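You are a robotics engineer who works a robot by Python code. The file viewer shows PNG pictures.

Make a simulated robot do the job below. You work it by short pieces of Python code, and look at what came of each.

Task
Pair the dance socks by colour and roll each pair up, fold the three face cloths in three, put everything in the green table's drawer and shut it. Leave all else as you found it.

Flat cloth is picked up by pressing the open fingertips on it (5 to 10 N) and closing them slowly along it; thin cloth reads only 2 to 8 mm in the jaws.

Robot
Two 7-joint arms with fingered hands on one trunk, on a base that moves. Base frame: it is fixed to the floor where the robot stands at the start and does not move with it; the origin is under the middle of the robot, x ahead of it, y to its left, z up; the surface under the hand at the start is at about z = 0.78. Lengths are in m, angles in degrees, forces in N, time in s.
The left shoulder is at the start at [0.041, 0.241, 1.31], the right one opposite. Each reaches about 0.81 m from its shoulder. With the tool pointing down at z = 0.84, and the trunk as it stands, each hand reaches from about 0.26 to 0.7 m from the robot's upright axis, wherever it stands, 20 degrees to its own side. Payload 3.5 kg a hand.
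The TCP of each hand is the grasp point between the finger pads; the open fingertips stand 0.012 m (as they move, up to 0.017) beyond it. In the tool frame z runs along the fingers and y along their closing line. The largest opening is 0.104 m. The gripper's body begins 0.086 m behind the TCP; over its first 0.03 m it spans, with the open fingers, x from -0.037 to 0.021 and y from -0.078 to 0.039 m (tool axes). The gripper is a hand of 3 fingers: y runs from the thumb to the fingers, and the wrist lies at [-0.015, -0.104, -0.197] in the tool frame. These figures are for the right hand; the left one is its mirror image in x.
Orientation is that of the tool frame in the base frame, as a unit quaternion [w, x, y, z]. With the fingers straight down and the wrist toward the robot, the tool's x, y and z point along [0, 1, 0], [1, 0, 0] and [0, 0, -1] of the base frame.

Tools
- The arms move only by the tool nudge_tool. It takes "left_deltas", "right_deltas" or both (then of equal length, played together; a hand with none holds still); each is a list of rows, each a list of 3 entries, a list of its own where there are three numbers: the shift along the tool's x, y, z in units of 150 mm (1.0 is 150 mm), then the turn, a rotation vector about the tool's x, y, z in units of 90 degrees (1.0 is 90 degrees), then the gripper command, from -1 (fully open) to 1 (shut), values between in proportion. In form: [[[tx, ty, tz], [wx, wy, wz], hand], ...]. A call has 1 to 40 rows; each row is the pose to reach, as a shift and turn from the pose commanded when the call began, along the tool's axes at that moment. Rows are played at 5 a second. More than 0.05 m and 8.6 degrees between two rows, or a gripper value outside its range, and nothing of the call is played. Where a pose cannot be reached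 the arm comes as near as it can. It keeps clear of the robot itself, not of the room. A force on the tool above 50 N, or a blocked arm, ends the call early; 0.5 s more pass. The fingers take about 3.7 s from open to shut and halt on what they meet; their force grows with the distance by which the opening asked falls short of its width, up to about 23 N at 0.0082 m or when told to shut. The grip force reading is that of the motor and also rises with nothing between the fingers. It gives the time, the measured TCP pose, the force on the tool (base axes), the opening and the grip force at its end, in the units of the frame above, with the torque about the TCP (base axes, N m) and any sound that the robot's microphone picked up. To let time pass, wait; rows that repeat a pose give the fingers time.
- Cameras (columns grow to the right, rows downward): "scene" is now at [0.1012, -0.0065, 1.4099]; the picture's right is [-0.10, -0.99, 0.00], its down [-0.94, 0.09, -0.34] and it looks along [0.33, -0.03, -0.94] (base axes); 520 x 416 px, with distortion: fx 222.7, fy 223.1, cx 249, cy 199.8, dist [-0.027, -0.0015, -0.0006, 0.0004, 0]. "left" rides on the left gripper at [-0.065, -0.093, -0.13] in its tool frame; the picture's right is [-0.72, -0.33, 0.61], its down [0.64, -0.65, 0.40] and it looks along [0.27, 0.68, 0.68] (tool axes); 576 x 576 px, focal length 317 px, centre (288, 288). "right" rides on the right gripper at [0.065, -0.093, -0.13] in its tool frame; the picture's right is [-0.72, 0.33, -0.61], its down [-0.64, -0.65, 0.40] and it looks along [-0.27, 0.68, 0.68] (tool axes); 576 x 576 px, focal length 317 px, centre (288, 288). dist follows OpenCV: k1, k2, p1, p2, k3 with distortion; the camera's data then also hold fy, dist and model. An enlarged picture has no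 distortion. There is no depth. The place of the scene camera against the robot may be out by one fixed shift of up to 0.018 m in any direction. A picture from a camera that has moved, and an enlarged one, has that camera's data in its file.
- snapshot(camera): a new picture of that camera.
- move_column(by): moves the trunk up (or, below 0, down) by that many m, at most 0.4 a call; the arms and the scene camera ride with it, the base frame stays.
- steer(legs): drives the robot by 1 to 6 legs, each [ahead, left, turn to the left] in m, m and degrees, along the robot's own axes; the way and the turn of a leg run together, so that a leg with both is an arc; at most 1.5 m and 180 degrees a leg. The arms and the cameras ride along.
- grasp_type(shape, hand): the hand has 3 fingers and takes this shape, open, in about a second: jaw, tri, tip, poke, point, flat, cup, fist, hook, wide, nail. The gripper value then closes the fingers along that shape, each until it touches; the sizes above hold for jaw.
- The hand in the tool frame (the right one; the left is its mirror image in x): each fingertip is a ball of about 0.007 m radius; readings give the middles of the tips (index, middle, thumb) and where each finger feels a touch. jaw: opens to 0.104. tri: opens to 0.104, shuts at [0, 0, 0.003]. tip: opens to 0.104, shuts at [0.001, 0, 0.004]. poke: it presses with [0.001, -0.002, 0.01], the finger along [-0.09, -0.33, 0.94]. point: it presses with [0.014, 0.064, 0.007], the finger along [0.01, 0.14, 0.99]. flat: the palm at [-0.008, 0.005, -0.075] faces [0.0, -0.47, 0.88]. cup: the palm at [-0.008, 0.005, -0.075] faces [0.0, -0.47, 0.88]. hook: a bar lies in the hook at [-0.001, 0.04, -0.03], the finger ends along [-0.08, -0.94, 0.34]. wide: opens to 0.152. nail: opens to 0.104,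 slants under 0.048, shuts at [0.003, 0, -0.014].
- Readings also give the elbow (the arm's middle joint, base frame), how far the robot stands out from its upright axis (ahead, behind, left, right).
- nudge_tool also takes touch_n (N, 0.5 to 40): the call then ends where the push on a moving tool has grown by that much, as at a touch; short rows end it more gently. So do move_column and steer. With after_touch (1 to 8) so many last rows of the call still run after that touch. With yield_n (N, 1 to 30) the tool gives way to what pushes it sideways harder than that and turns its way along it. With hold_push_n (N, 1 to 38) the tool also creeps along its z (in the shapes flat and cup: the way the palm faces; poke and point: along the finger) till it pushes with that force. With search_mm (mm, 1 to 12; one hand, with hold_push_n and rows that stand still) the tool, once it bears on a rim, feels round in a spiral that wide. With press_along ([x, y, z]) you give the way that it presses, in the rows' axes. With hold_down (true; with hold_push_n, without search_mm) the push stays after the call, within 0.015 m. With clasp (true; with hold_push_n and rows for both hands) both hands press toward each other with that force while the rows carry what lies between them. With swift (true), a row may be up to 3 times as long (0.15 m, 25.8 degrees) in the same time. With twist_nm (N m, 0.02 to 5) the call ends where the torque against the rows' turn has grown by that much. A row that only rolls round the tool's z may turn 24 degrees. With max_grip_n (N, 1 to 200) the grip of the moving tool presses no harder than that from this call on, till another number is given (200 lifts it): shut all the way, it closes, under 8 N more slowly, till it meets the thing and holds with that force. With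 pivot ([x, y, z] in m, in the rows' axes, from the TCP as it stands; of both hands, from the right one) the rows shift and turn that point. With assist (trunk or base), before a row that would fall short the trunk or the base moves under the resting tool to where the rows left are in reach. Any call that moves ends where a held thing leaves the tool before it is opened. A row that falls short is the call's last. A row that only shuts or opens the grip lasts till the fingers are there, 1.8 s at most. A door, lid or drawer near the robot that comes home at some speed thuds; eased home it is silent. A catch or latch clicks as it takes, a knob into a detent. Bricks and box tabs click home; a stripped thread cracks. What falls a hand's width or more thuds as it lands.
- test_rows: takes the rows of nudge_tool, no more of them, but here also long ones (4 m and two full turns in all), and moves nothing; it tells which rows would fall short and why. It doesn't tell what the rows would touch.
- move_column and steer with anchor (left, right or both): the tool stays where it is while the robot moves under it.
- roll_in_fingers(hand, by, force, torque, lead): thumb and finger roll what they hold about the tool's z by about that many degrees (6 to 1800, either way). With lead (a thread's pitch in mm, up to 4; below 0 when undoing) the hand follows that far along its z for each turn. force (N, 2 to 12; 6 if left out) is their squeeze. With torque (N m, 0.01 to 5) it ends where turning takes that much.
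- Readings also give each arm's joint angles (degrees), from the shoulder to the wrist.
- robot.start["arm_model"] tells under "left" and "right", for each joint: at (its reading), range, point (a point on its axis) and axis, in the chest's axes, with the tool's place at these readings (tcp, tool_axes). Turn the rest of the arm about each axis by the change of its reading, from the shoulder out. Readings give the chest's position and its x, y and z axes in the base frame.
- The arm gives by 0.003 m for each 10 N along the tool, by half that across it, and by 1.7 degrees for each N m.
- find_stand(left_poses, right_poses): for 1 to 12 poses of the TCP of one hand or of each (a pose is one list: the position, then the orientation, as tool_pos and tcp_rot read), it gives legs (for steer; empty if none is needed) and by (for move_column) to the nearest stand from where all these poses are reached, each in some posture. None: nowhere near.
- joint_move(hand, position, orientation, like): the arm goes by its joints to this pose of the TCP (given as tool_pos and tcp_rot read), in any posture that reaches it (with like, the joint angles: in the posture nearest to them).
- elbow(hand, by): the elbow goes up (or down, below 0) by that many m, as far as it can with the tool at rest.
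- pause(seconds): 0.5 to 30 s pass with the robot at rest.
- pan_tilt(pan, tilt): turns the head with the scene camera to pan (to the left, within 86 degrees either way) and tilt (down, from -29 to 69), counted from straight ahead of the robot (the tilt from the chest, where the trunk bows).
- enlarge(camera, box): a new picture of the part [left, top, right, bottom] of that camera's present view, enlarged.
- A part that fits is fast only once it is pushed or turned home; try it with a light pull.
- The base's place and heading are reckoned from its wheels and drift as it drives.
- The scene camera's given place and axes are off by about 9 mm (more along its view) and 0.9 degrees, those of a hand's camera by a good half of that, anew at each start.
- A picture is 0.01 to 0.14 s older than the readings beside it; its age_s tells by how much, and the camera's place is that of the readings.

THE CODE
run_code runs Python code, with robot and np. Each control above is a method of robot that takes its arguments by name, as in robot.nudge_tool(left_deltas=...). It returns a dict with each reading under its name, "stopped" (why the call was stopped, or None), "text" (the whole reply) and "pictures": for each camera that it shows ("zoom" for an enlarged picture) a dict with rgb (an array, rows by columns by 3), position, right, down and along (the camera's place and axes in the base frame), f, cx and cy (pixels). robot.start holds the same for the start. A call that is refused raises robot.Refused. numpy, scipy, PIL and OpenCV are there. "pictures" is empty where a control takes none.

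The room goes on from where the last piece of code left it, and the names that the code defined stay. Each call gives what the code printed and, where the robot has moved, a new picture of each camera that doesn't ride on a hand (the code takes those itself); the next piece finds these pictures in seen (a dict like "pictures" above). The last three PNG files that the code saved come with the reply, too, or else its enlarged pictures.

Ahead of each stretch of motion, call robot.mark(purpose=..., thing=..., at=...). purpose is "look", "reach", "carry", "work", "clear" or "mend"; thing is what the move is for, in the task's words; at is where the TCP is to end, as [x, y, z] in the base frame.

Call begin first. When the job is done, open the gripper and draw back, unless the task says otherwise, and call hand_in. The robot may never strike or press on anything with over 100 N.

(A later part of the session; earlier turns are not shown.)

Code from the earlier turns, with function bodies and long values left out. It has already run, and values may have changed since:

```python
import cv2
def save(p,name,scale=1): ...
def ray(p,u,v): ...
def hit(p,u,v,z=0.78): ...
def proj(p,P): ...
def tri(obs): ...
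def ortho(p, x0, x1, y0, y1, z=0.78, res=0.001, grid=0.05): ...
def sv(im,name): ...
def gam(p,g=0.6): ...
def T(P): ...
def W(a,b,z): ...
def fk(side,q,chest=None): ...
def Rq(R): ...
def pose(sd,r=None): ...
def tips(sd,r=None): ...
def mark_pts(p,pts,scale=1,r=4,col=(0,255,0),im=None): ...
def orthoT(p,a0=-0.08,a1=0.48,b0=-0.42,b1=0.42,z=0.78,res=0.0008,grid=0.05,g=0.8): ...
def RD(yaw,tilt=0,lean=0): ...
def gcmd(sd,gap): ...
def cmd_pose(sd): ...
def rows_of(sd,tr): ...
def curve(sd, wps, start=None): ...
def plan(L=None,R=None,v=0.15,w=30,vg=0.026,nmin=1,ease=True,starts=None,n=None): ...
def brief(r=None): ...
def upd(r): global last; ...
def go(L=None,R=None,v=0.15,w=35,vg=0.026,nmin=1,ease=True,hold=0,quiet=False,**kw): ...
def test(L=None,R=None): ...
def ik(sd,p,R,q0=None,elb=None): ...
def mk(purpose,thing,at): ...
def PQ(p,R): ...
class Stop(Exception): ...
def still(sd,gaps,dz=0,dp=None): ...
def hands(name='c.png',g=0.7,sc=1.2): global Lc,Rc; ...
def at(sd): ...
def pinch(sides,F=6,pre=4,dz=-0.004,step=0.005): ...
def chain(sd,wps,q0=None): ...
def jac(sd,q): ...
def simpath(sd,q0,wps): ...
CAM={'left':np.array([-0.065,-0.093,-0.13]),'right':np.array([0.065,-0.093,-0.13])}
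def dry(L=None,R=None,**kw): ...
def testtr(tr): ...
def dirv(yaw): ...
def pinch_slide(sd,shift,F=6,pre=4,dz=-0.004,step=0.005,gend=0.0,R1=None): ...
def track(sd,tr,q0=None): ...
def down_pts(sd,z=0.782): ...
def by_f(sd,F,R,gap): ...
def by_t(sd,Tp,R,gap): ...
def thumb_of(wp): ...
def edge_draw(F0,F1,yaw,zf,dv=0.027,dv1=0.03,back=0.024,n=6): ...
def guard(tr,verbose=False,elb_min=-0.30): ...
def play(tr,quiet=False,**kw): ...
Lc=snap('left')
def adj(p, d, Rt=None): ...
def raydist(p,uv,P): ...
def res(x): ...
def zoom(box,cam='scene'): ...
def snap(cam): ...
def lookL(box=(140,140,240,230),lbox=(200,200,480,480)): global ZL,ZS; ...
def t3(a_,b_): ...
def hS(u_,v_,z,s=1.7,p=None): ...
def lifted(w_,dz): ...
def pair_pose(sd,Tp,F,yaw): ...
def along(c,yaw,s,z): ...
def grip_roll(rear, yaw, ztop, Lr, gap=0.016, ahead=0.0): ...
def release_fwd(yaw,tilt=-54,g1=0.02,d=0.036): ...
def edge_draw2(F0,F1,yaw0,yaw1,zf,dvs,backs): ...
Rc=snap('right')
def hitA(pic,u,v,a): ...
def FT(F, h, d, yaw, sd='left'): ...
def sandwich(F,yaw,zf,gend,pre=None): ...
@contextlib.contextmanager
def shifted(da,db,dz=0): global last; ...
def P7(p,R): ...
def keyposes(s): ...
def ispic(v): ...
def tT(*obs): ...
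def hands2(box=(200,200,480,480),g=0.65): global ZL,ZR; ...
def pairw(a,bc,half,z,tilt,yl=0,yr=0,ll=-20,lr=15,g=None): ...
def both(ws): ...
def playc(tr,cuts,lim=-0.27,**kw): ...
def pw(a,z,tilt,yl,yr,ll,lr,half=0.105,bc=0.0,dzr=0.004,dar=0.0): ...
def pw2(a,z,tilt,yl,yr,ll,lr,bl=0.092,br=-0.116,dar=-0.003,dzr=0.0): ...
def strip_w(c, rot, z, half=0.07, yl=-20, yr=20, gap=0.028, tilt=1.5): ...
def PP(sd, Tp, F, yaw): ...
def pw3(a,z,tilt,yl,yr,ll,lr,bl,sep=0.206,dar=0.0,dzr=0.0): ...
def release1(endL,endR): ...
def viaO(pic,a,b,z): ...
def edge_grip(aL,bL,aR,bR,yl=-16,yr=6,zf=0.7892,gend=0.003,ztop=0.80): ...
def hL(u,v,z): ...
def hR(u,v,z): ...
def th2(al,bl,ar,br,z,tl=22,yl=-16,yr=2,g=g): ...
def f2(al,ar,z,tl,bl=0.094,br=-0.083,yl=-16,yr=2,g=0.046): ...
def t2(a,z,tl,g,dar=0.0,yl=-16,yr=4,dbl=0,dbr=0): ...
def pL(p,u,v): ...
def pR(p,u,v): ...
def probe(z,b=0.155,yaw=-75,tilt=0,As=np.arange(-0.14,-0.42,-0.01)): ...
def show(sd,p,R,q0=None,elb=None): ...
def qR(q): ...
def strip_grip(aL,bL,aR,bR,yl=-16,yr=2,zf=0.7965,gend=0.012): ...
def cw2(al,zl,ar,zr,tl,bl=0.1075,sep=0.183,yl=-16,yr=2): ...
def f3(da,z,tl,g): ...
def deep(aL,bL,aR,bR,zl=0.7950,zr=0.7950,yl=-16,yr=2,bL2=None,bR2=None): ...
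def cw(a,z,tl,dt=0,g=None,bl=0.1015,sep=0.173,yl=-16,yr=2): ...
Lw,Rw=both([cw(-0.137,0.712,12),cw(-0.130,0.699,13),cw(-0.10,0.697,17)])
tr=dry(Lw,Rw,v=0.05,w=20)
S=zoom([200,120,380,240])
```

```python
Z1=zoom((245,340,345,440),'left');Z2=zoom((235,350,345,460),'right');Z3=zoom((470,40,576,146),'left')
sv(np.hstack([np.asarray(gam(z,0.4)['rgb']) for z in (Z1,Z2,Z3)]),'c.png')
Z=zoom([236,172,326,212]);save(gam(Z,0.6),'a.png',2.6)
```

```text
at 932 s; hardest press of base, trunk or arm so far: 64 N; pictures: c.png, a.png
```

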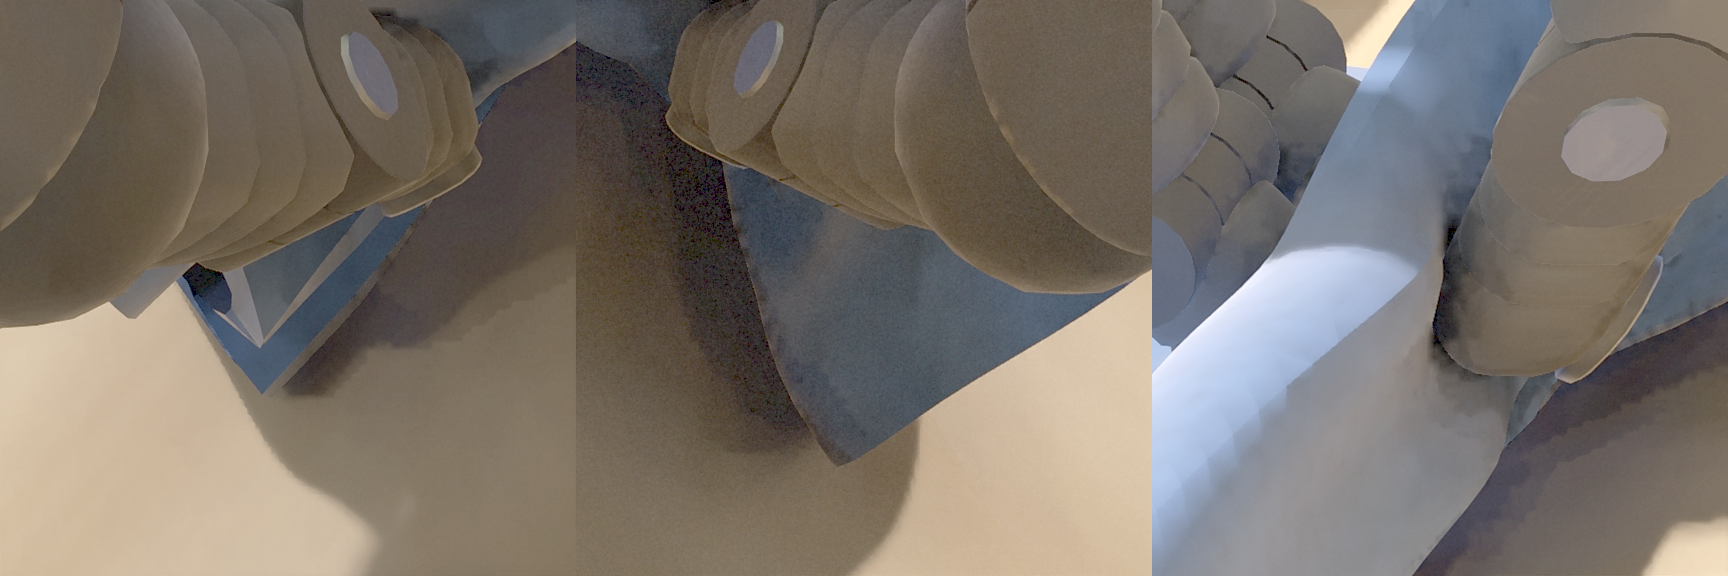

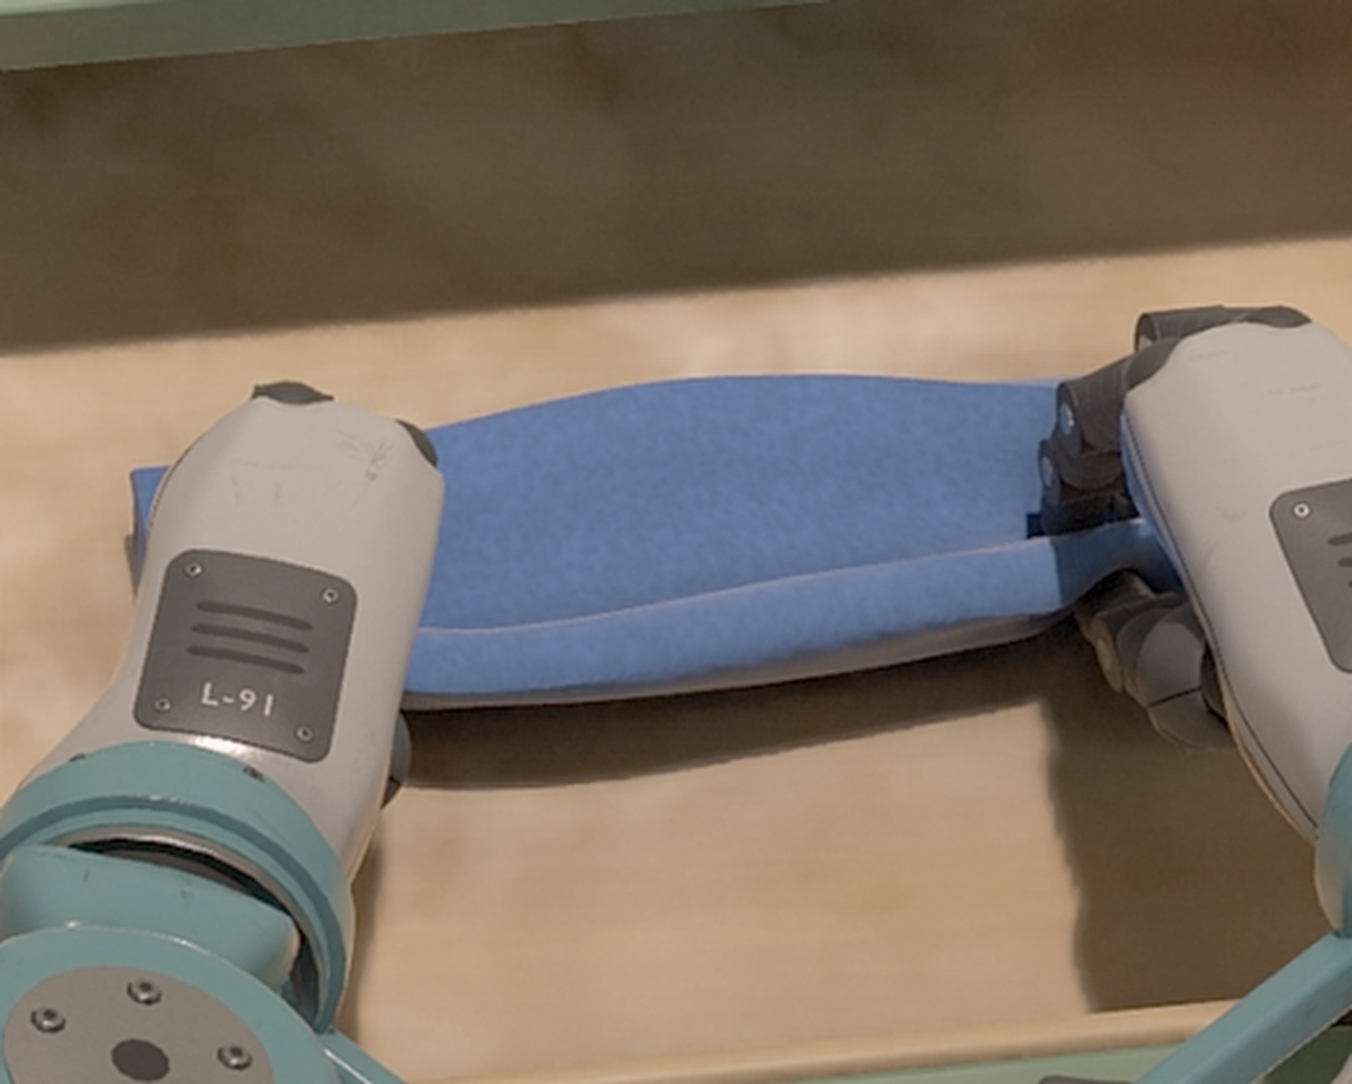

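```python
Lw,Rw=both([cw(-0.098,0.722,20),cw(-0.072,0.748,26),cw(-0.040,0.752,30)])
tr=dry(Lw,Rw,v=0.07,w=20)
mk('mend','blue face cloth',Rw[-1][0])
play(tr)
S=zoom([236,150,326,212]);save(gam(S,0.6),'b.png',2);hands(g=0.55)
```

```text
left n 8 elbow b 0.41..0.42 zmin 0.98 wrist amax -0.22 bmin 0.16 zmin 0.86 cam zmin 0.800 err 0.000 qmin [ 33   9 -98  81 -42 -69  97] qmax [ 37  11 -98  87 -32 -65 102]
right n 8 elbow b -0.22..-0.20 zmin 0.98 wrist amax -0.23 bmin -0.09 zmin 0.86 cam zmin 0.800 err 0.000 qmin [ -18   24  -28  101  124   23 -109] qmax [ -14   29  -21  106  138   30 -103]
t 933.7 stopped: None
  l T [-0.0396  0.1024  0.7527] yaw -16 zt [ 0.48 -0.14 -0.87] F [0.7, 0.3, -0.6] gap 0.0021 gf 9.0 elb [-0.24  0.42  0.99] q [37, 10, -99, 81, -41, -66, 103]
  r T [-0.0395 -0.072   0.7514] yaw 2 zt [ 0.5   0.01 -0.87] F [-0.5, 2.0, -1.0] gap 0.0065 gf 9.0 elb [-0.46 -0.2   0.98] q [-14, 24, -22, 100, 125, 23, -103]
   > left joints allow a turn about the tool's z of: [330.0, -50.0]
   > right joints allow a turn about the tool's z of: [40.0, -310.0]
   > hardest press of base, trunk or arm so far: 64 N
   > stops so far: 2
at 934 s; hardest press of base, trunk or arm so far: 64 N; pictures: scene, b.png, c.png
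```

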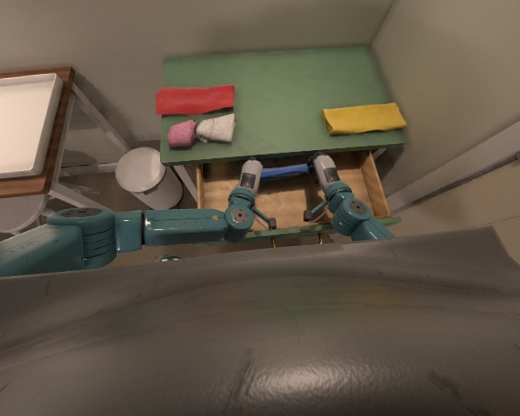

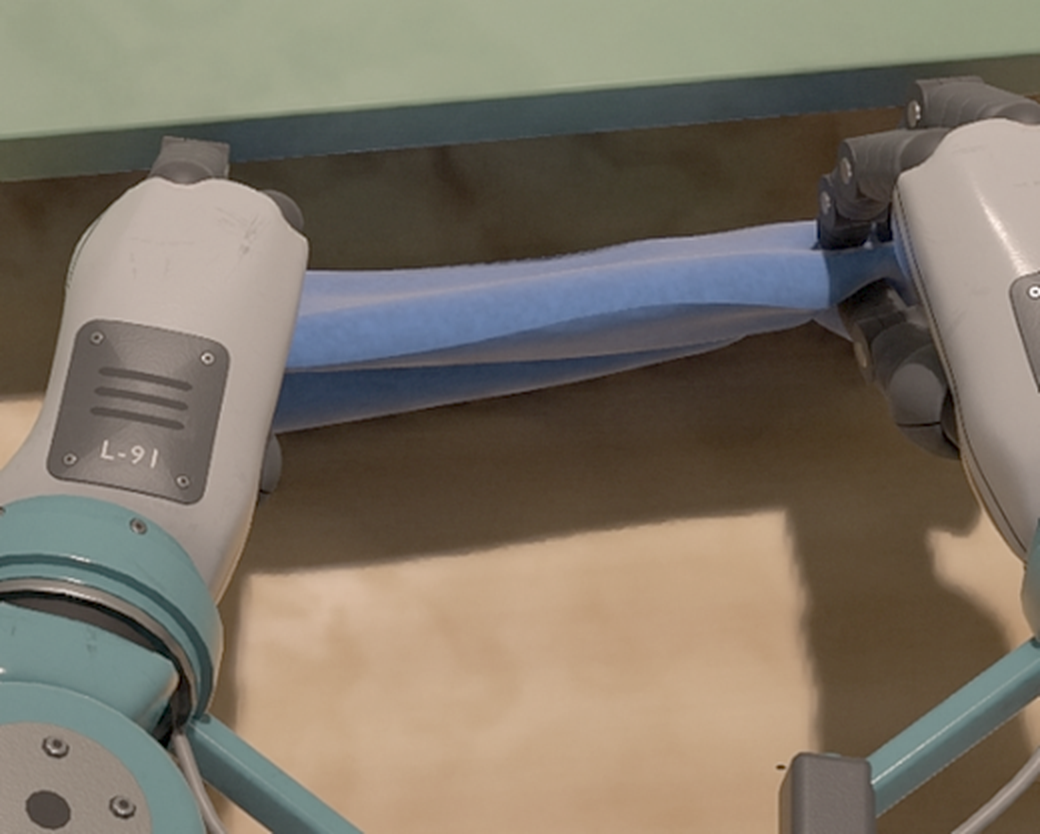

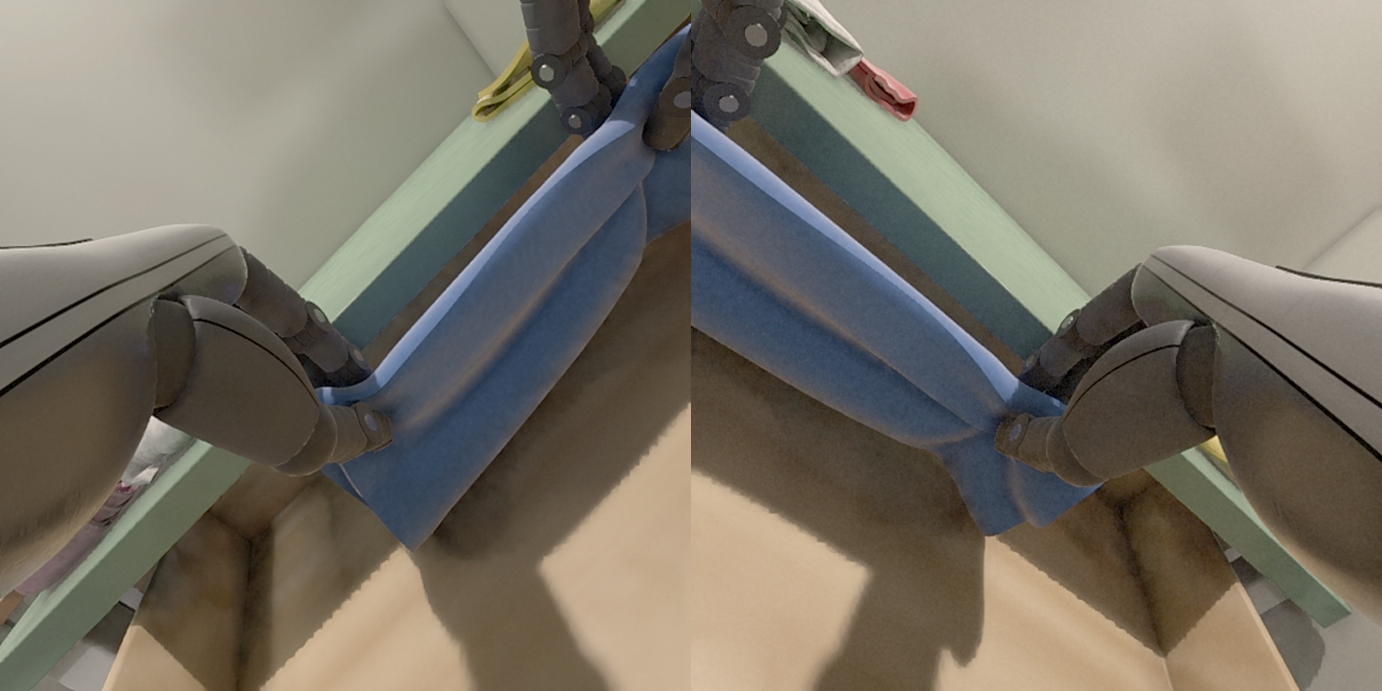

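```python
for a in (-0.04,-0.05,-0.06,-0.07): print(a,hitA(Lc,411/1.2,551/1.2,a).round(3),hitA(Lc,540/1.2,402/1.2,a).round(3),hitA(Rc,(800-691)/1.2,390/1.2,a).round(3),hitA(Rc,(987-691)/1.2,536/1.2,a).round(3))
print('scene');
for z in (0.68,0.69,0.70): print(z,hS(280,432,z,2,S),hS(500,397,z,2,S),hS(700,352,z,2,S))
Z1=zoom((260,360,400,500),'left');Z2=zoom((180,340,320,480),'right')
sv(np.hstack([cv2.resize(np.asarray(gam(z,0.4)['rgb']),None,fx=1.3,fy=1.3) for z in (Z1,Z2)]),'c.png')
```

```text
-0.04 [-0.04   0.137  0.679] [-0.04   0.041  0.686] [-0.04   0.011  0.692] [-0.04  -0.102  0.687]
-0.05 [-0.05   0.134  0.687] [-0.05   0.044  0.695] [-0.05   0.009  0.7  ] [-0.05  -0.096  0.696]
-0.06 [-0.06   0.131  0.696] [-0.06   0.047  0.703] [-0.06   0.008  0.709] [-0.06  -0.09   0.705]
-0.07 [-0.07   0.127  0.705] [-0.07   0.05   0.711] [-0.07   0.006  0.717] [-0.07  -0.084  0.713]
scene
0.68 [-0.0413  0.0872  0.68  ] [-0.0367  0.0234  0.68  ] [-0.0283 -0.0359  0.68  ]
0.69 [-0.0457  0.0882  0.69  ] [-0.0412  0.0253  0.69  ] [-0.0329 -0.0331  0.69  ]
0.7 [-0.0501  0.0892  0.7   ] [-0.0456  0.0273  0.7   ] [-0.0375 -0.0303  0.7   ]
at 934 s; hardest press of base, trunk or arm so far: 64 N; pictures: c.png
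```

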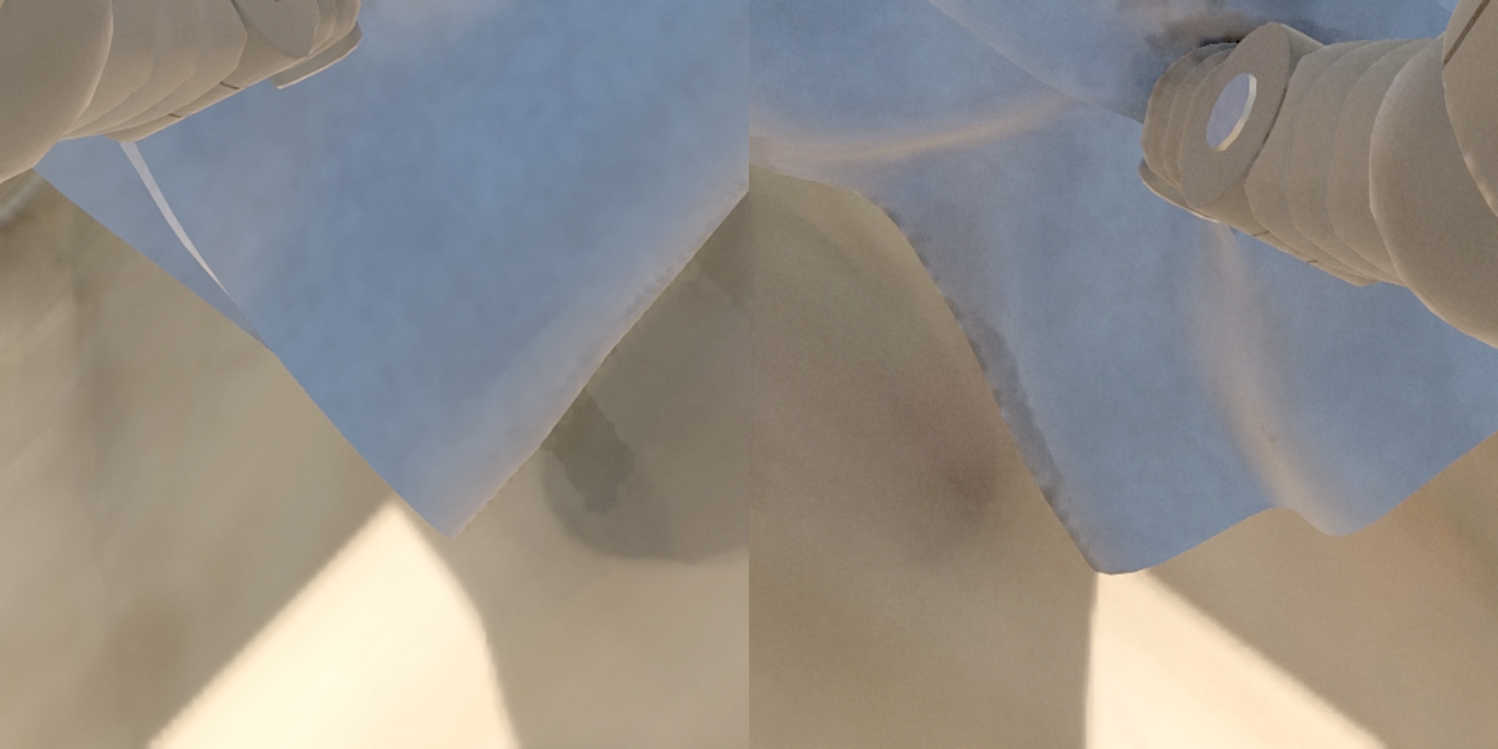

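```python
Lw,Rw=both([cw(-0.062,0.744,25),cw(-0.092,0.730,19),cw(-0.112,0.712,14),cw(-0.119,0.699,12)])
tr=dry(Lw,Rw,v=0.055,w=20)
mk('carry','blue face cloth',Rw[-1][0])
play(tr)
S=zoom([200,120,380,240]);sv(orthoT(S,-0.22,0.05,-0.16,0.20,z=0.685,res=0.0004),'b.png');hands(g=0.55)
```

```text
left n 10 elbow b 0.41..0.42 zmin 0.98 wrist amax -0.22 bmin 0.16 zmin 0.87 cam zmin 0.807 err 0.000 qmin [ 33   9 -99  82 -40 -68  94] qmax [ 37  10 -98  86 -25 -66 102]
right n 10 elbow b -0.24..-0.20 zmin 0.98 wrist amax -0.23 bmin -0.09 zmin 0.87 cam zmin 0.807 err 0.000 qmin [ -16   25  -32  101  127   24 -113] qmax [ -14   33  -23  106  147   36 -104]
t 936.6 stopped: None
  l T [-0.1188  0.1011  0.6984] yaw -16 zt [ 0.2  -0.07 -0.98] F [0.8, 0.2, 0.2] gap 0.0019 gf 9.5 elb [-0.27  0.41  0.98] q [32, 9, -98, 83, -26, -66, 94]
  r T [-0.1189 -0.0713  0.6991] yaw 2 zt [ 0.21  0.01 -0.98] F [-0.4, 1.1, -0.4] gap 0.0061 gf 9.4 elb [-0.47 -0.24  1.  ] q [-15, 33, -32, 104, 147, 35, -113]
   > left joints allow a turn about the tool's z of: [160.0, -40.0]
   > right joints allow a turn about the tool's z of: [60.0, -300.0]
   > hardest press of base, trunk or arm so far: 64 N
   > stops so far: 2
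at 937 s; hardest press of base, trunk or arm so far: 64 N; pictures: scene, b.png, c.png
```

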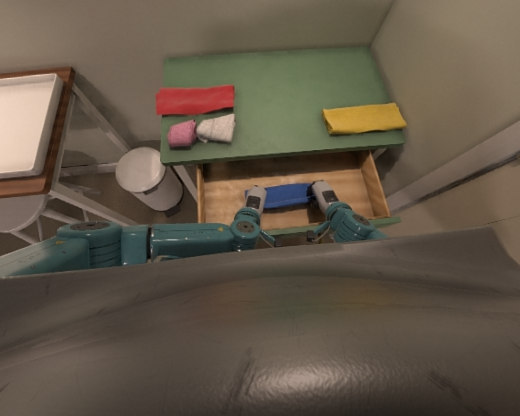

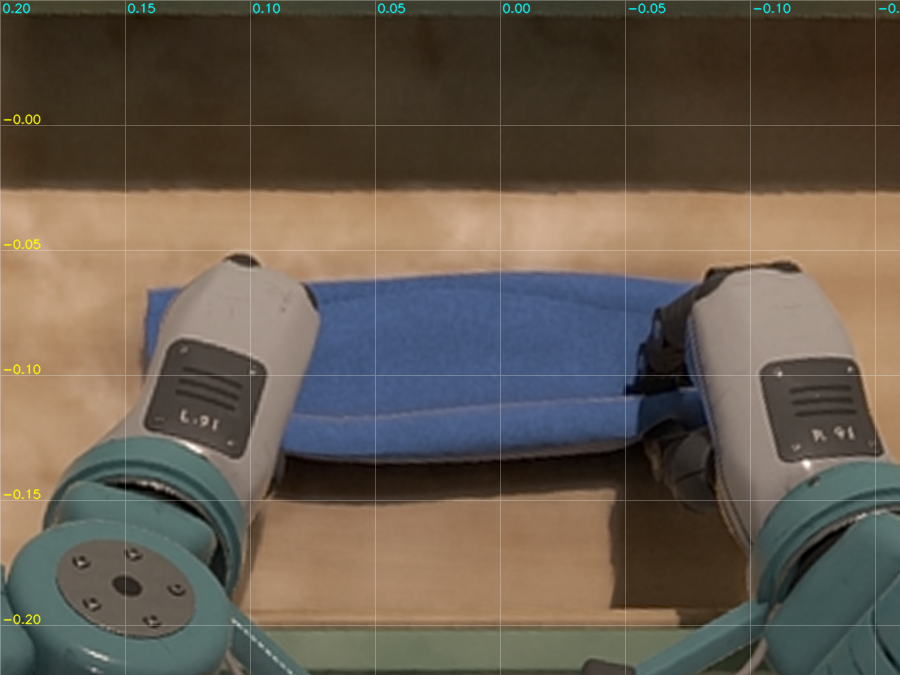

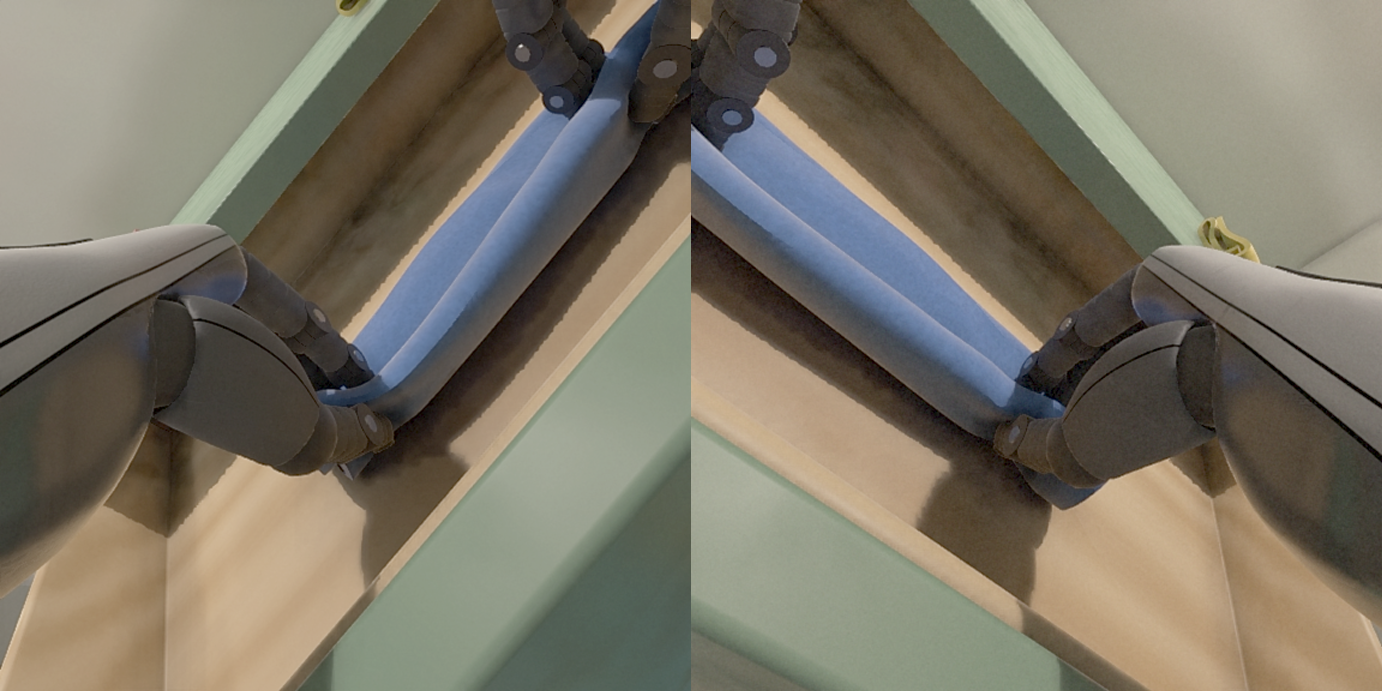

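```python
fl,fr=T(tips('left')[:2].mean(0)),T(tips('right')[:2].mean(0));print(fl,fr)
Lw,Rw=both([f3(0.002,0.697,8,0.022),f3(0.003,0.697,5,0.042)])
tr=dry(Lw,Rw,v=0.05,w=20);testtr(tr)
for sd in tr: tr[sd]+=[tr[sd][-1]]*2
mk('clear','blue face cloth',Rw[-1][0])
play(tr)
S=zoom([200,120,380,240]);sv(orthoT(S,-0.22,0.05,-0.16,0.20,z=0.685,res=0.0004),'b.png');hands(g=0.55)
```

```text
[-0.11055     0.10139659  0.6962444 ] [-0.10865434 -0.07342729  0.69735308]
left n 10 elbow b 0.41..0.42 zmin 0.98 wrist amax -0.25 bmin 0.16 zmin 0.87 cam zmin 0.807 err 0.000 qmin [ 33   9 -98  83 -25 -68  88] qmax [ 33   9 -97  86 -16 -66  94]
right n 10 elbow b -0.25..-0.24 zmin 1.00 wrist amax -0.25 bmin -0.09 zmin 0.87 cam zmin 0.808 err 0.000 qmin [ -15   33  -36  104  148   36 -118] qmax [ -12   37  -32  107  159   43 -113]
every row is in reach
t 939.1 stopped: None
  l T [-0.135   0.1077  0.6982] yaw -16 zt [ 0.09 -0.01 -1.  ] F [0.2, -0.2, 0.0] gap 0.0418 gf 0.1 elb [-0.26  0.42  0.98] q [33, 9, -96, 86, -17, -69, 88]
  r T [-0.1345 -0.0713  0.6978] yaw 2 zt [ 0.09  0.   -1.  ] F [0.0, 0.7, -0.2] gap 0.042 gf 0.2 elb [-0.45 -0.25  1.  ] q [-12, 37, -36, 107, 158, 43, -118]
   > left_mean force: [0.44, 0.0, -0.02]
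   > right_mean force: [0.15, 0.8, -0.28]
   > left joints allow a turn about the tool's z of: [90.0, -40.0]
   > right joints allow a turn about the tool's z of: [70.0, -290.0]
   > hardest press of base, trunk or arm so far: 64 N
   > stops so far: 2
at 939 s; hardest press of base, trunk or arm so far: 64 N; pictures: scene, b.png, c.png
```

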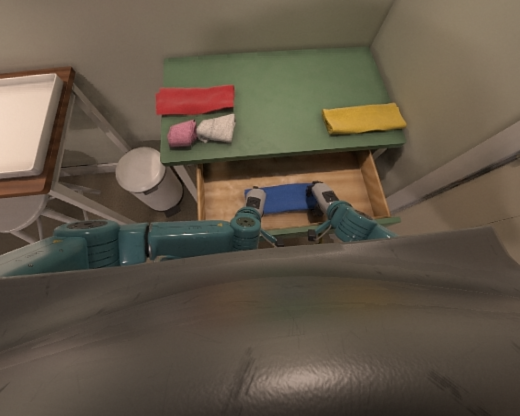

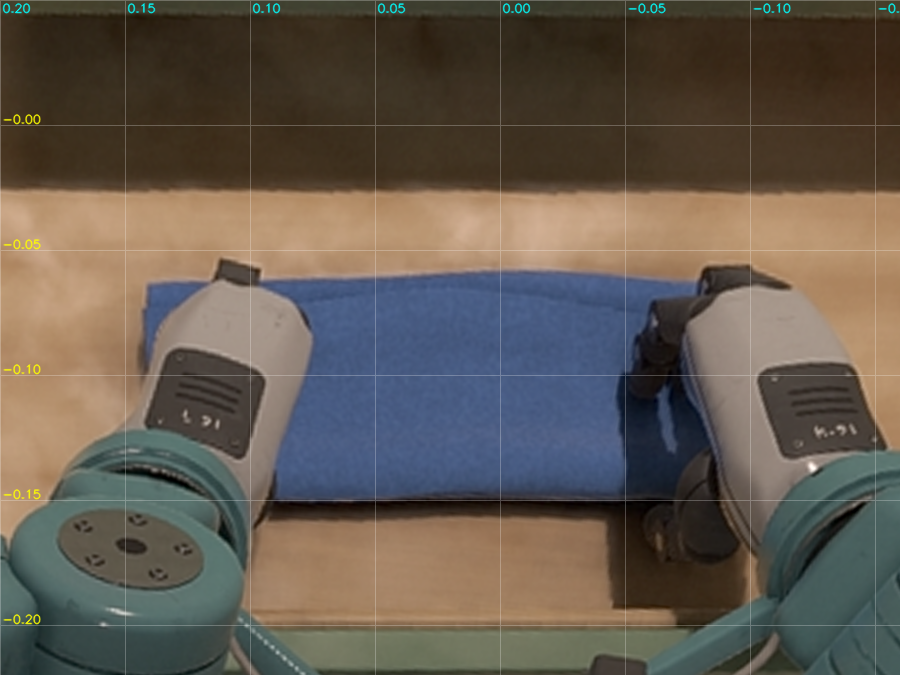

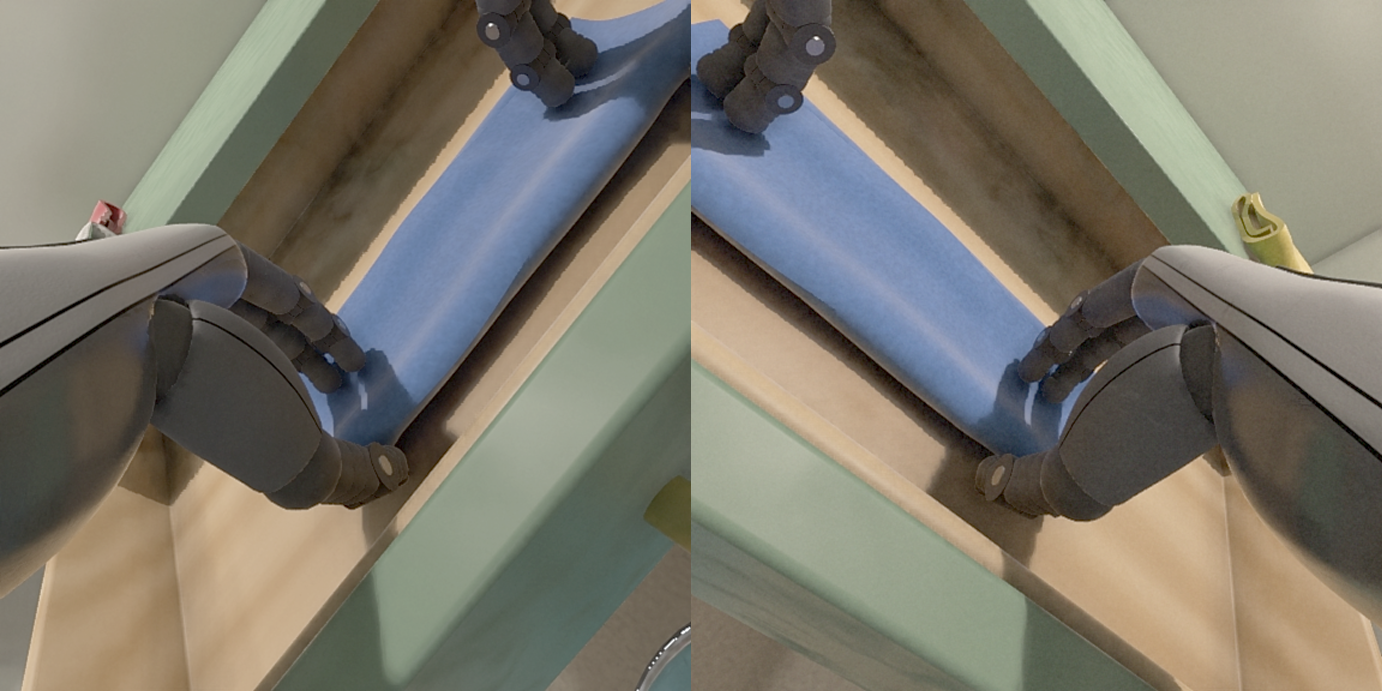

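```python
def f4(a,db,z,tl,g,yl=-16,yr=2,zr=None): return by_f('left',W(a,0.101+db,z),RD(yl,tl),g),by_f('right',W(a,-0.073+db,zr or z),RD(yr,tl),g)
for db,yr in ((-0.09,2),(-0.09,-12),(-0.045,-6),(-0.09,-22)):
    Lw,Rw=both([f4(-0.106,0,0.6915,6,0.040),f4(-0.03,db,0.6915,9,0.038,yr=yr)])
    tr=plan(Lw,Rw,v=0.06,w=20);print(db,yr)
    o=track('right',tr['right']);print([(x[0].round().astype(int).tolist(),x[1][1].round(2),round(x[2],3)) for x in o][::4],o[-1][0].round(),o[-1][1].round(2))
    o=track('left',tr['left']);print(o[-1][0].round(),round(o[-1][2],3));testtr(tr)
```

```text
-0.09 2
[([-12, 36, -36, 105, 157, 41, -117], np.float64(-0.25), np.float64(0.0)), ([-11, 37, -35, 103, 158, 38, -116], np.float64(-0.25), np.float64(0.0)), ([-7, 41, -34, 98, 163, 33, -116], np.float64(-0.27), np.float64(0.0))] [   1.   47.  -40.   92.  164.   28. -109.] [-0.39 -0.29  1.03]
[ 37. -12. -94.  51. -16. -53.  89.] 0.0
every row is in reach
-0.09 -12
[([-12, 36, -36, 105, 157, 41, -117], np.float64(-0.25), np.float64(0.0)), ([-12, 33, -33, 103, 155, 42, -114], np.float64(-0.24), np.float64(0.0)), ([-9, 34, -30, 99, 157, 42, -112], np.float64(-0.24), np.float64(0.0))] [  -5.   35.  -28.   94.  160.   40. -112.] [-0.42 -0.25  0.99]
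[ 37. -12. -94.  51. -16. -53.  89.] 0.0
every row is in reach
-0.045 -6
[([-13, 36, -36, 105, 157, 41, -117], np.float64(-0.25), np.float64(0.0)), ([-10, 34, -33, 102, 156, 41, -115], np.float64(-0.24), np.float64(0.0)), ([-3, 33, -32, 95, 160, 40, -115], np.float64(-0.24), np.float64(0.0))] [  -3.   33.  -32.   95.  160.   40. -115.] [-0.41 -0.24  0.99]
[ 37.  -2. -94.  64. -16. -56.  89.] 0.0
every row is in reach
-0.09 -22
[([-12, 36, -36, 105, 157, 41, -117], np.float64(-0.25), np.float64(0.0)), ([-13, 31, -32, 103, 153, 45, -113], np.float64(-0.23), np.float64(0.0)), ([-9, 28, -28, 99, 153, 47, -110], np.float64(-0.22), np.float64(0.0))] [  -5.   28.  -25.   94.  155.   48. -109.] [-0.42 -0.22  0.98]
[ 37. -12. -94.  51. -16. -53.  89.] 0.0
every row is in reach
at 939 s; hardest press of base, trunk or arm so far: 64 N; pictures: scene
```

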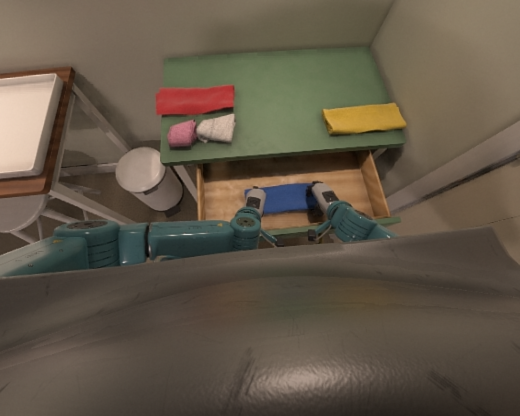

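```python
Lw,Rw=both([f4(-0.107,0,0.6965,6,0.042,yr=-9),f4(-0.107,0,0.6905,6,0.042,yr=-13)])
tr=dry(Lw,Rw,v=0.03,w=20)
mk('work','blue face cloth',f4(-0.03,-0.09,0.6905,8,0.04,yr=-13)[1][0])
play(tr);print([T(t).round(4) for s in('left','right') for t in tips(s)])
```

```text
left n 5 elbow b 0.42..0.42 zmin 0.98 wrist amax -0.25 bmin 0.15 zmin 0.88 cam zmin 0.811 err 0.000 qmin [ 32   9 -97  84 -19 -69  88] qmax [ 33   9 -96  86 -17 -67  89]
right n 5 elbow b -0.25..-0.20 zmin 0.98 wrist amax -0.26 bmin -0.09 zmin 0.88 cam zmin 0.811 err 0.000 qmin [ -15   26  -35  105  148   44 -117] qmax [ -13   35  -32  107  157   51 -110]
t 940.6 stopped: None
  l T [-0.1357  0.1067  0.692 ] yaw -16 zt [ 0.1  -0.03 -0.99] F [0.2, 0.1, 2.5] gap 0.042 gf 0.0 elb [-0.27  0.42  0.98] q [32, 9, -97, 85, -18, -66, 89]
  r T [-0.134  -0.0645  0.6922] yaw -13 zt [ 0.1  -0.02 -0.99] F [-0.1, 1.5, 0.9] gap 0.042 gf 0.0 elb [-0.47 -0.2   0.98] q [-15, 25, -31, 105, 148, 51, -111]
   > left joints allow a turn about the tool's z of: [90.0, -40.0]
   > right joints allow a turn about the tool's z of: [50.0, -310.0]
   > hardest press of base, trunk or arm so far: 64 N
   > stops so far: 2
[array([-0.1105,  0.0933,  0.6911]), array([-0.1051,  0.1095,  0.6907]), array([-0.1629,  0.1139,  0.6851]), array([-0.106 , -0.0651,  0.691 ]), array([-0.1086, -0.0817,  0.6915]), array([-0.162 , -0.0578,  0.6867])]
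at 941 s; hardest press of base, trunk or arm so far: 64 N; pictures: scene
```

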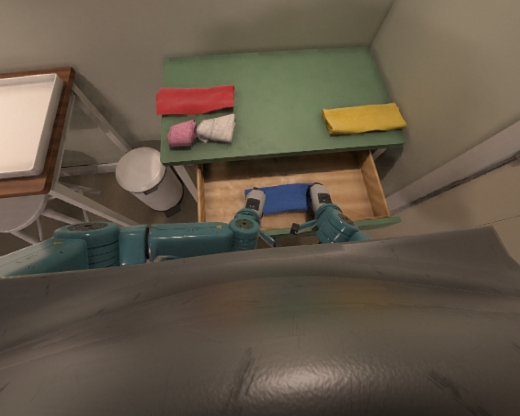

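```python
Lw,Rw=both([f4(-0.102,-0.004,0.6900,5,0.041,yr=-13,zr=0.6892),f4(-0.032,-0.095,0.6900,5,0.040,yr=-13,zr=0.6892)])
tr=dry(Lw,Rw,v=0.06,w=20)
playc(tr,[7],lim=-0.27)
S=zoom([200,120,380,240]);sv(orthoT(S,-0.22,0.08,-0.28,0.28,z=0.685,res=0.0005),'b.png');hands(g=0.5)
```

```text
left n 12 elbow b 0.30..0.41 zmin 0.98 wrist amax -0.17 bmin 0.06 zmin 0.88 cam zmin 0.812 err 0.000 qmin [ 33 -14 -96  49 -17 -66  85] qmax [ 38   8 -92  83 -10 -53  88]
right n 12 elbow b -0.30..-0.20 zmin 0.98 wrist amax -0.19 bmin -0.15 zmin 0.87 cam zmin 0.812 err 0.009 qmin [ -14   26  -66   94  150   46 -115] qmax [ 18  51 -29 104 164  51 -82]
Traceback (most recent call last):
  File "code379", line 2, in <module>
    tr=dry(Lw,Rw,v=0.06,w=20)
  File "code26", line 17, in dry
    tr=plan(L,R,**kw);guard(tr,True);return tr
                      ~~~~~^^^^^^^^^
  File "code41", line 10, in guard
    raise Stop('guard %s: elbow b %.3f..%.3f wrist b %.3f a %.3f cam %s'%(sd,eb_,ebm,wr[:,1].min(),wr[:,0].max(),cam.min(0)))
Stop: guard right: elbow b -0.302..-0.203 wrist b -0.146 a -0.186 cam [-0.21710646 -0.07265009  0.81170214]
at 941 s; hardest press of base, trunk or arm so far: 64 N; pictures: none, as the robot has not moved
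```

```python
Lw,Rw=both([f4(-0.102,-0.004,0.6900,6,0.041,yl=-17,yr=-14,zr=0.6892),f4(-0.034,-0.09,0.6900,6,0.040,yl=-26,yr=-24,zr=0.6892)])
tr=plan(Lw,Rw,v=0.06,w=20)
o=track('right',tr['right']);print([(x[0].round().astype(int).tolist(),x[1][1].round(2),round(x[2],3)) for x in o][::3],o[-1][0].round(),o[-1][1].round(2));testtr(tr)
print([T(tr[s][-1][0]+tr[s][-1][1]@CAM[s]).round(3) for s in tr])
```

```text
[([-14, 25, -31, 104, 148, 51, -110], np.float64(-0.2), np.float64(0.0)), ([-11, 25, -29, 101, 152, 52, -111], np.float64(-0.2), np.float64(0.0)), ([-8, 26, -27, 99, 155, 52, -111], np.float64(-0.2), np.float64(0.0)), ([-5, 27, -25, 95, 159, 51, -111], np.float64(-0.21), np.float64(0.0))] [  -4.   27.  -24.   95.  159.   51. -111.] [-0.42 -0.21  0.98]
every row is in reach
[array([-0.183,  0.009,  0.81 ]), array([-0.129, -0.047,  0.81 ])]
at 941 s; hardest press of base, trunk or arm so far: 64 N; pictures: scene
```

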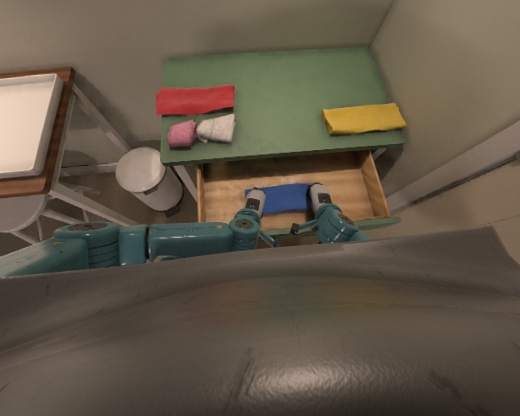

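```python
playc(tr,[6],lim=-0.26)
S=zoom([200,120,380,240]);sv(orthoT(S,-0.22,0.08,-0.28,0.28,z=0.685,res=0.0005),'b.png');hands(g=0.5)
```

```text
elbow -0.204 [-9, 26, -28, 100, 154, 52, -110]
elbow -0.217 [-4, 28, -25, 95, 159, 51, -110]
t 944.1 stopped: None
  l T [-0.0605  0.0212  0.692 ] yaw -26 zt [ 0.09 -0.05 -0.99] F [0.1, 0.8, 2.5] gap 0.0401 gf 0.1 elb [-0.23  0.33  1.01] q [40, -8, -94, 57, -8, -48, 78]
  r T [-0.0586 -0.1486  0.6907] yaw -24 zt [ 0.1  -0.04 -0.99] F [-1.0, 3.2, 4.2] gap 0.0393 gf 0.0 elb [-0.42 -0.22  0.98] q [-4, 28, -25, 95, 159, 51, -110]
   > left joints allow a turn about the tool's z of: [60.0, -10.0]
   > right joints allow a turn about the tool's z of: [310.0, -10.0]
   > hardest press of base, trunk or arm so far: 64 N
   > stops so far: 2
at 944 s; hardest press of base, trunk or arm so far: 64 N; pictures: scene, b.png, c.png
```

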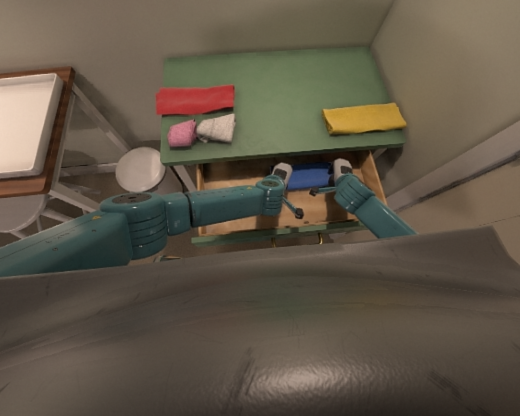

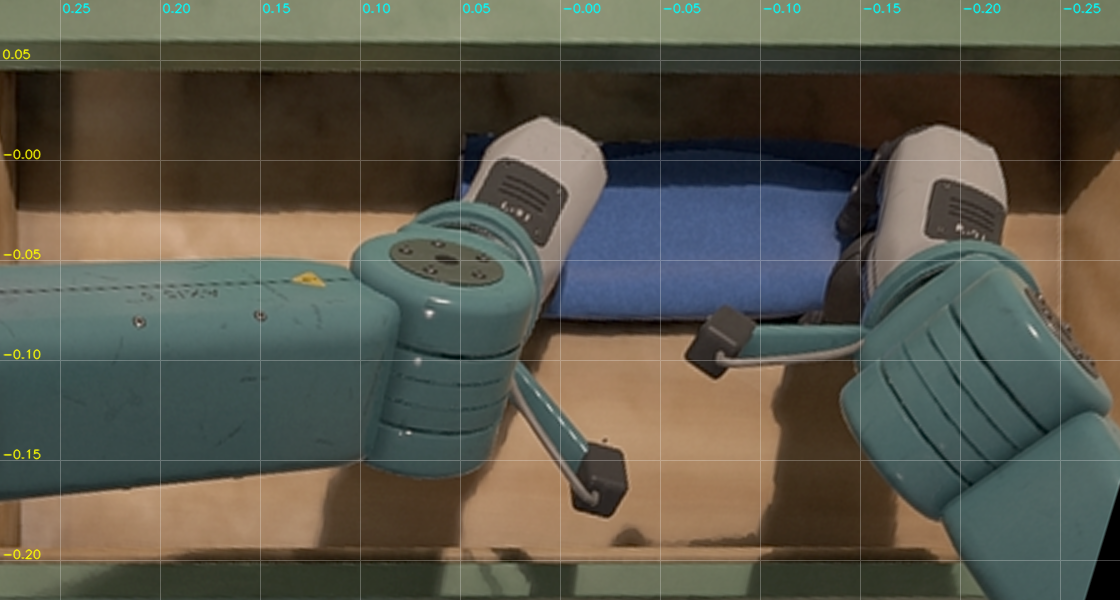

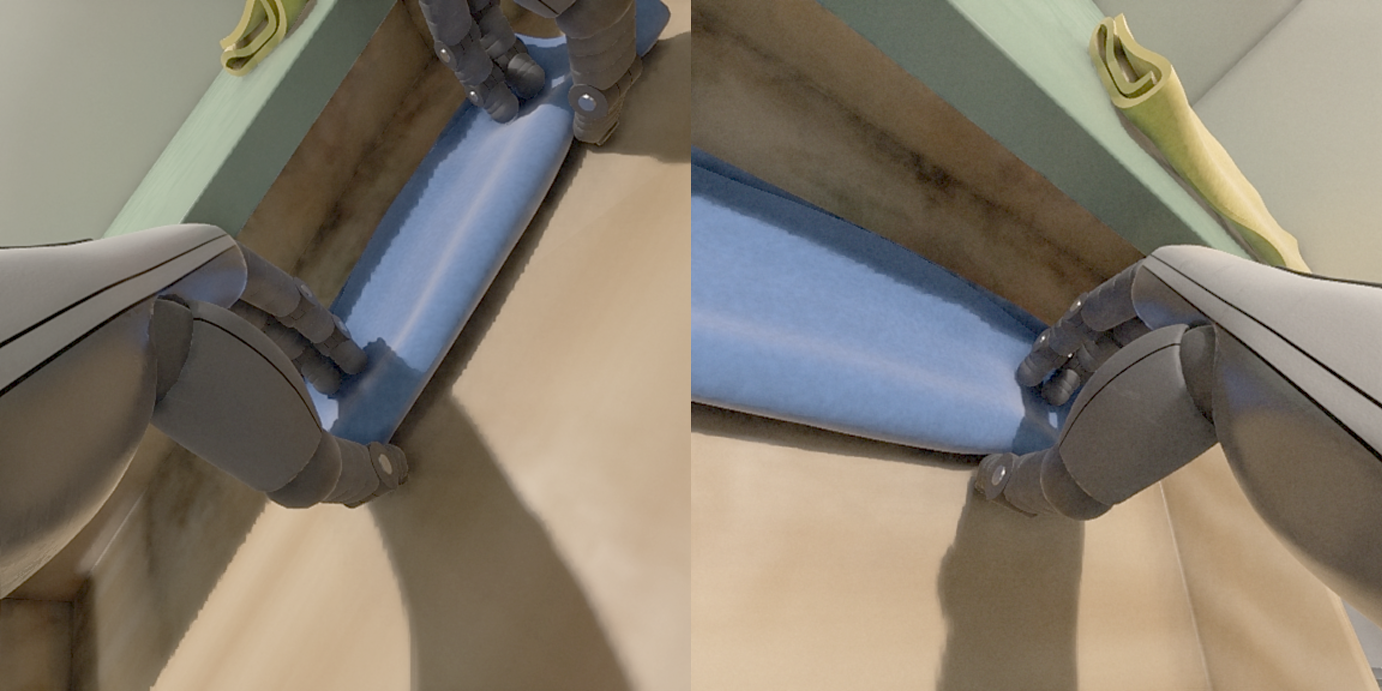

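```python
tl_,tr_=T(tips('left')[2]),T(tips('right')[2]);print(tl_,tr_)
def t5(a,z,tl,g): return by_t('left',W(a,tl_[1],z),RD(-26,tl),g),by_t('right',W(a,tr_[1]-0.004,z),RD(-24,tl),g)
Lw,Rw=both([t5(-0.086,0.686,15,0.036),t5(-0.066,0.686,20,0.028),t5(-0.048,0.686,22,0.024)])
tr=dry(Lw,Rw,v=0.04,w=18);testtr(tr)
print([T(tr[s][-1][0]).round(3) for s in tr],[T(tr[s][-1][0]+tr[s][-1][1]@CAM[s]).round(3) for s in tr])
play(tr)
S=zoom([200,120,380,240]);sv(orthoT(S,-0.22,0.08,-0.28,0.28,z=0.685,res=0.0005),'b.png');hands(g=0.45)
```

```text
[-0.08532789  0.03281872  0.68648416] [-0.0840796  -0.13751037  0.6841304 ]
left n 8 elbow b 0.33..0.34 zmin 0.99 wrist amax -0.17 bmin 0.09 zmin 0.84 cam zmin 0.782 err 0.000 qmin [ 36  -7 -96  53 -37 -48  80] qmax [ 39  -5 -95  60 -11 -44 101]
right n 8 elbow b -0.21..-0.18 zmin 0.96 wrist amax -0.19 bmin -0.11 zmin 0.84 cam zmin 0.782 err 0.000 qmin [ -10   20  -25   88  129   42 -108] qmax [ -6  28 -23  95 156  50 -93]
every row is in reach
[array([-0.032,  0.025,  0.696]), array([-0.032, -0.149,  0.696])] [array([-0.182,  0.026,  0.782]), array([-0.129, -0.034,  0.782])]
t 946.2 stopped: None
  l T [-0.0321  0.0246  0.6963] yaw -26 zt [ 0.33 -0.16 -0.93] F [0.5, 1.1, -0.7] gap 0.0229 gf 0.0 elb [-0.25  0.34  0.99] q [36, -6, -95, 53, -37, -43, 100]
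  r T [-0.0321 -0.1499  0.6952] yaw -24 zt [ 0.33 -0.15 -0.93] F [-0.2, 1.5, -1.0] gap 0.0231 gf 0.0 elb [-0.43 -0.18  0.96] q [-6, 20, -22, 88, 130, 43, -94]
   > left joints allow a turn about the tool's z of: [100.0, -10.0]
   > right joints allow a turn about the tool's z of: [50.0, -310.0]
   > hardest press of base, trunk or arm so far: 64 N
   > stops so far: 2
at 946 s; hardest press of base, trunk or arm so far: 64 N; pictures: scene, b.png, c.png
```

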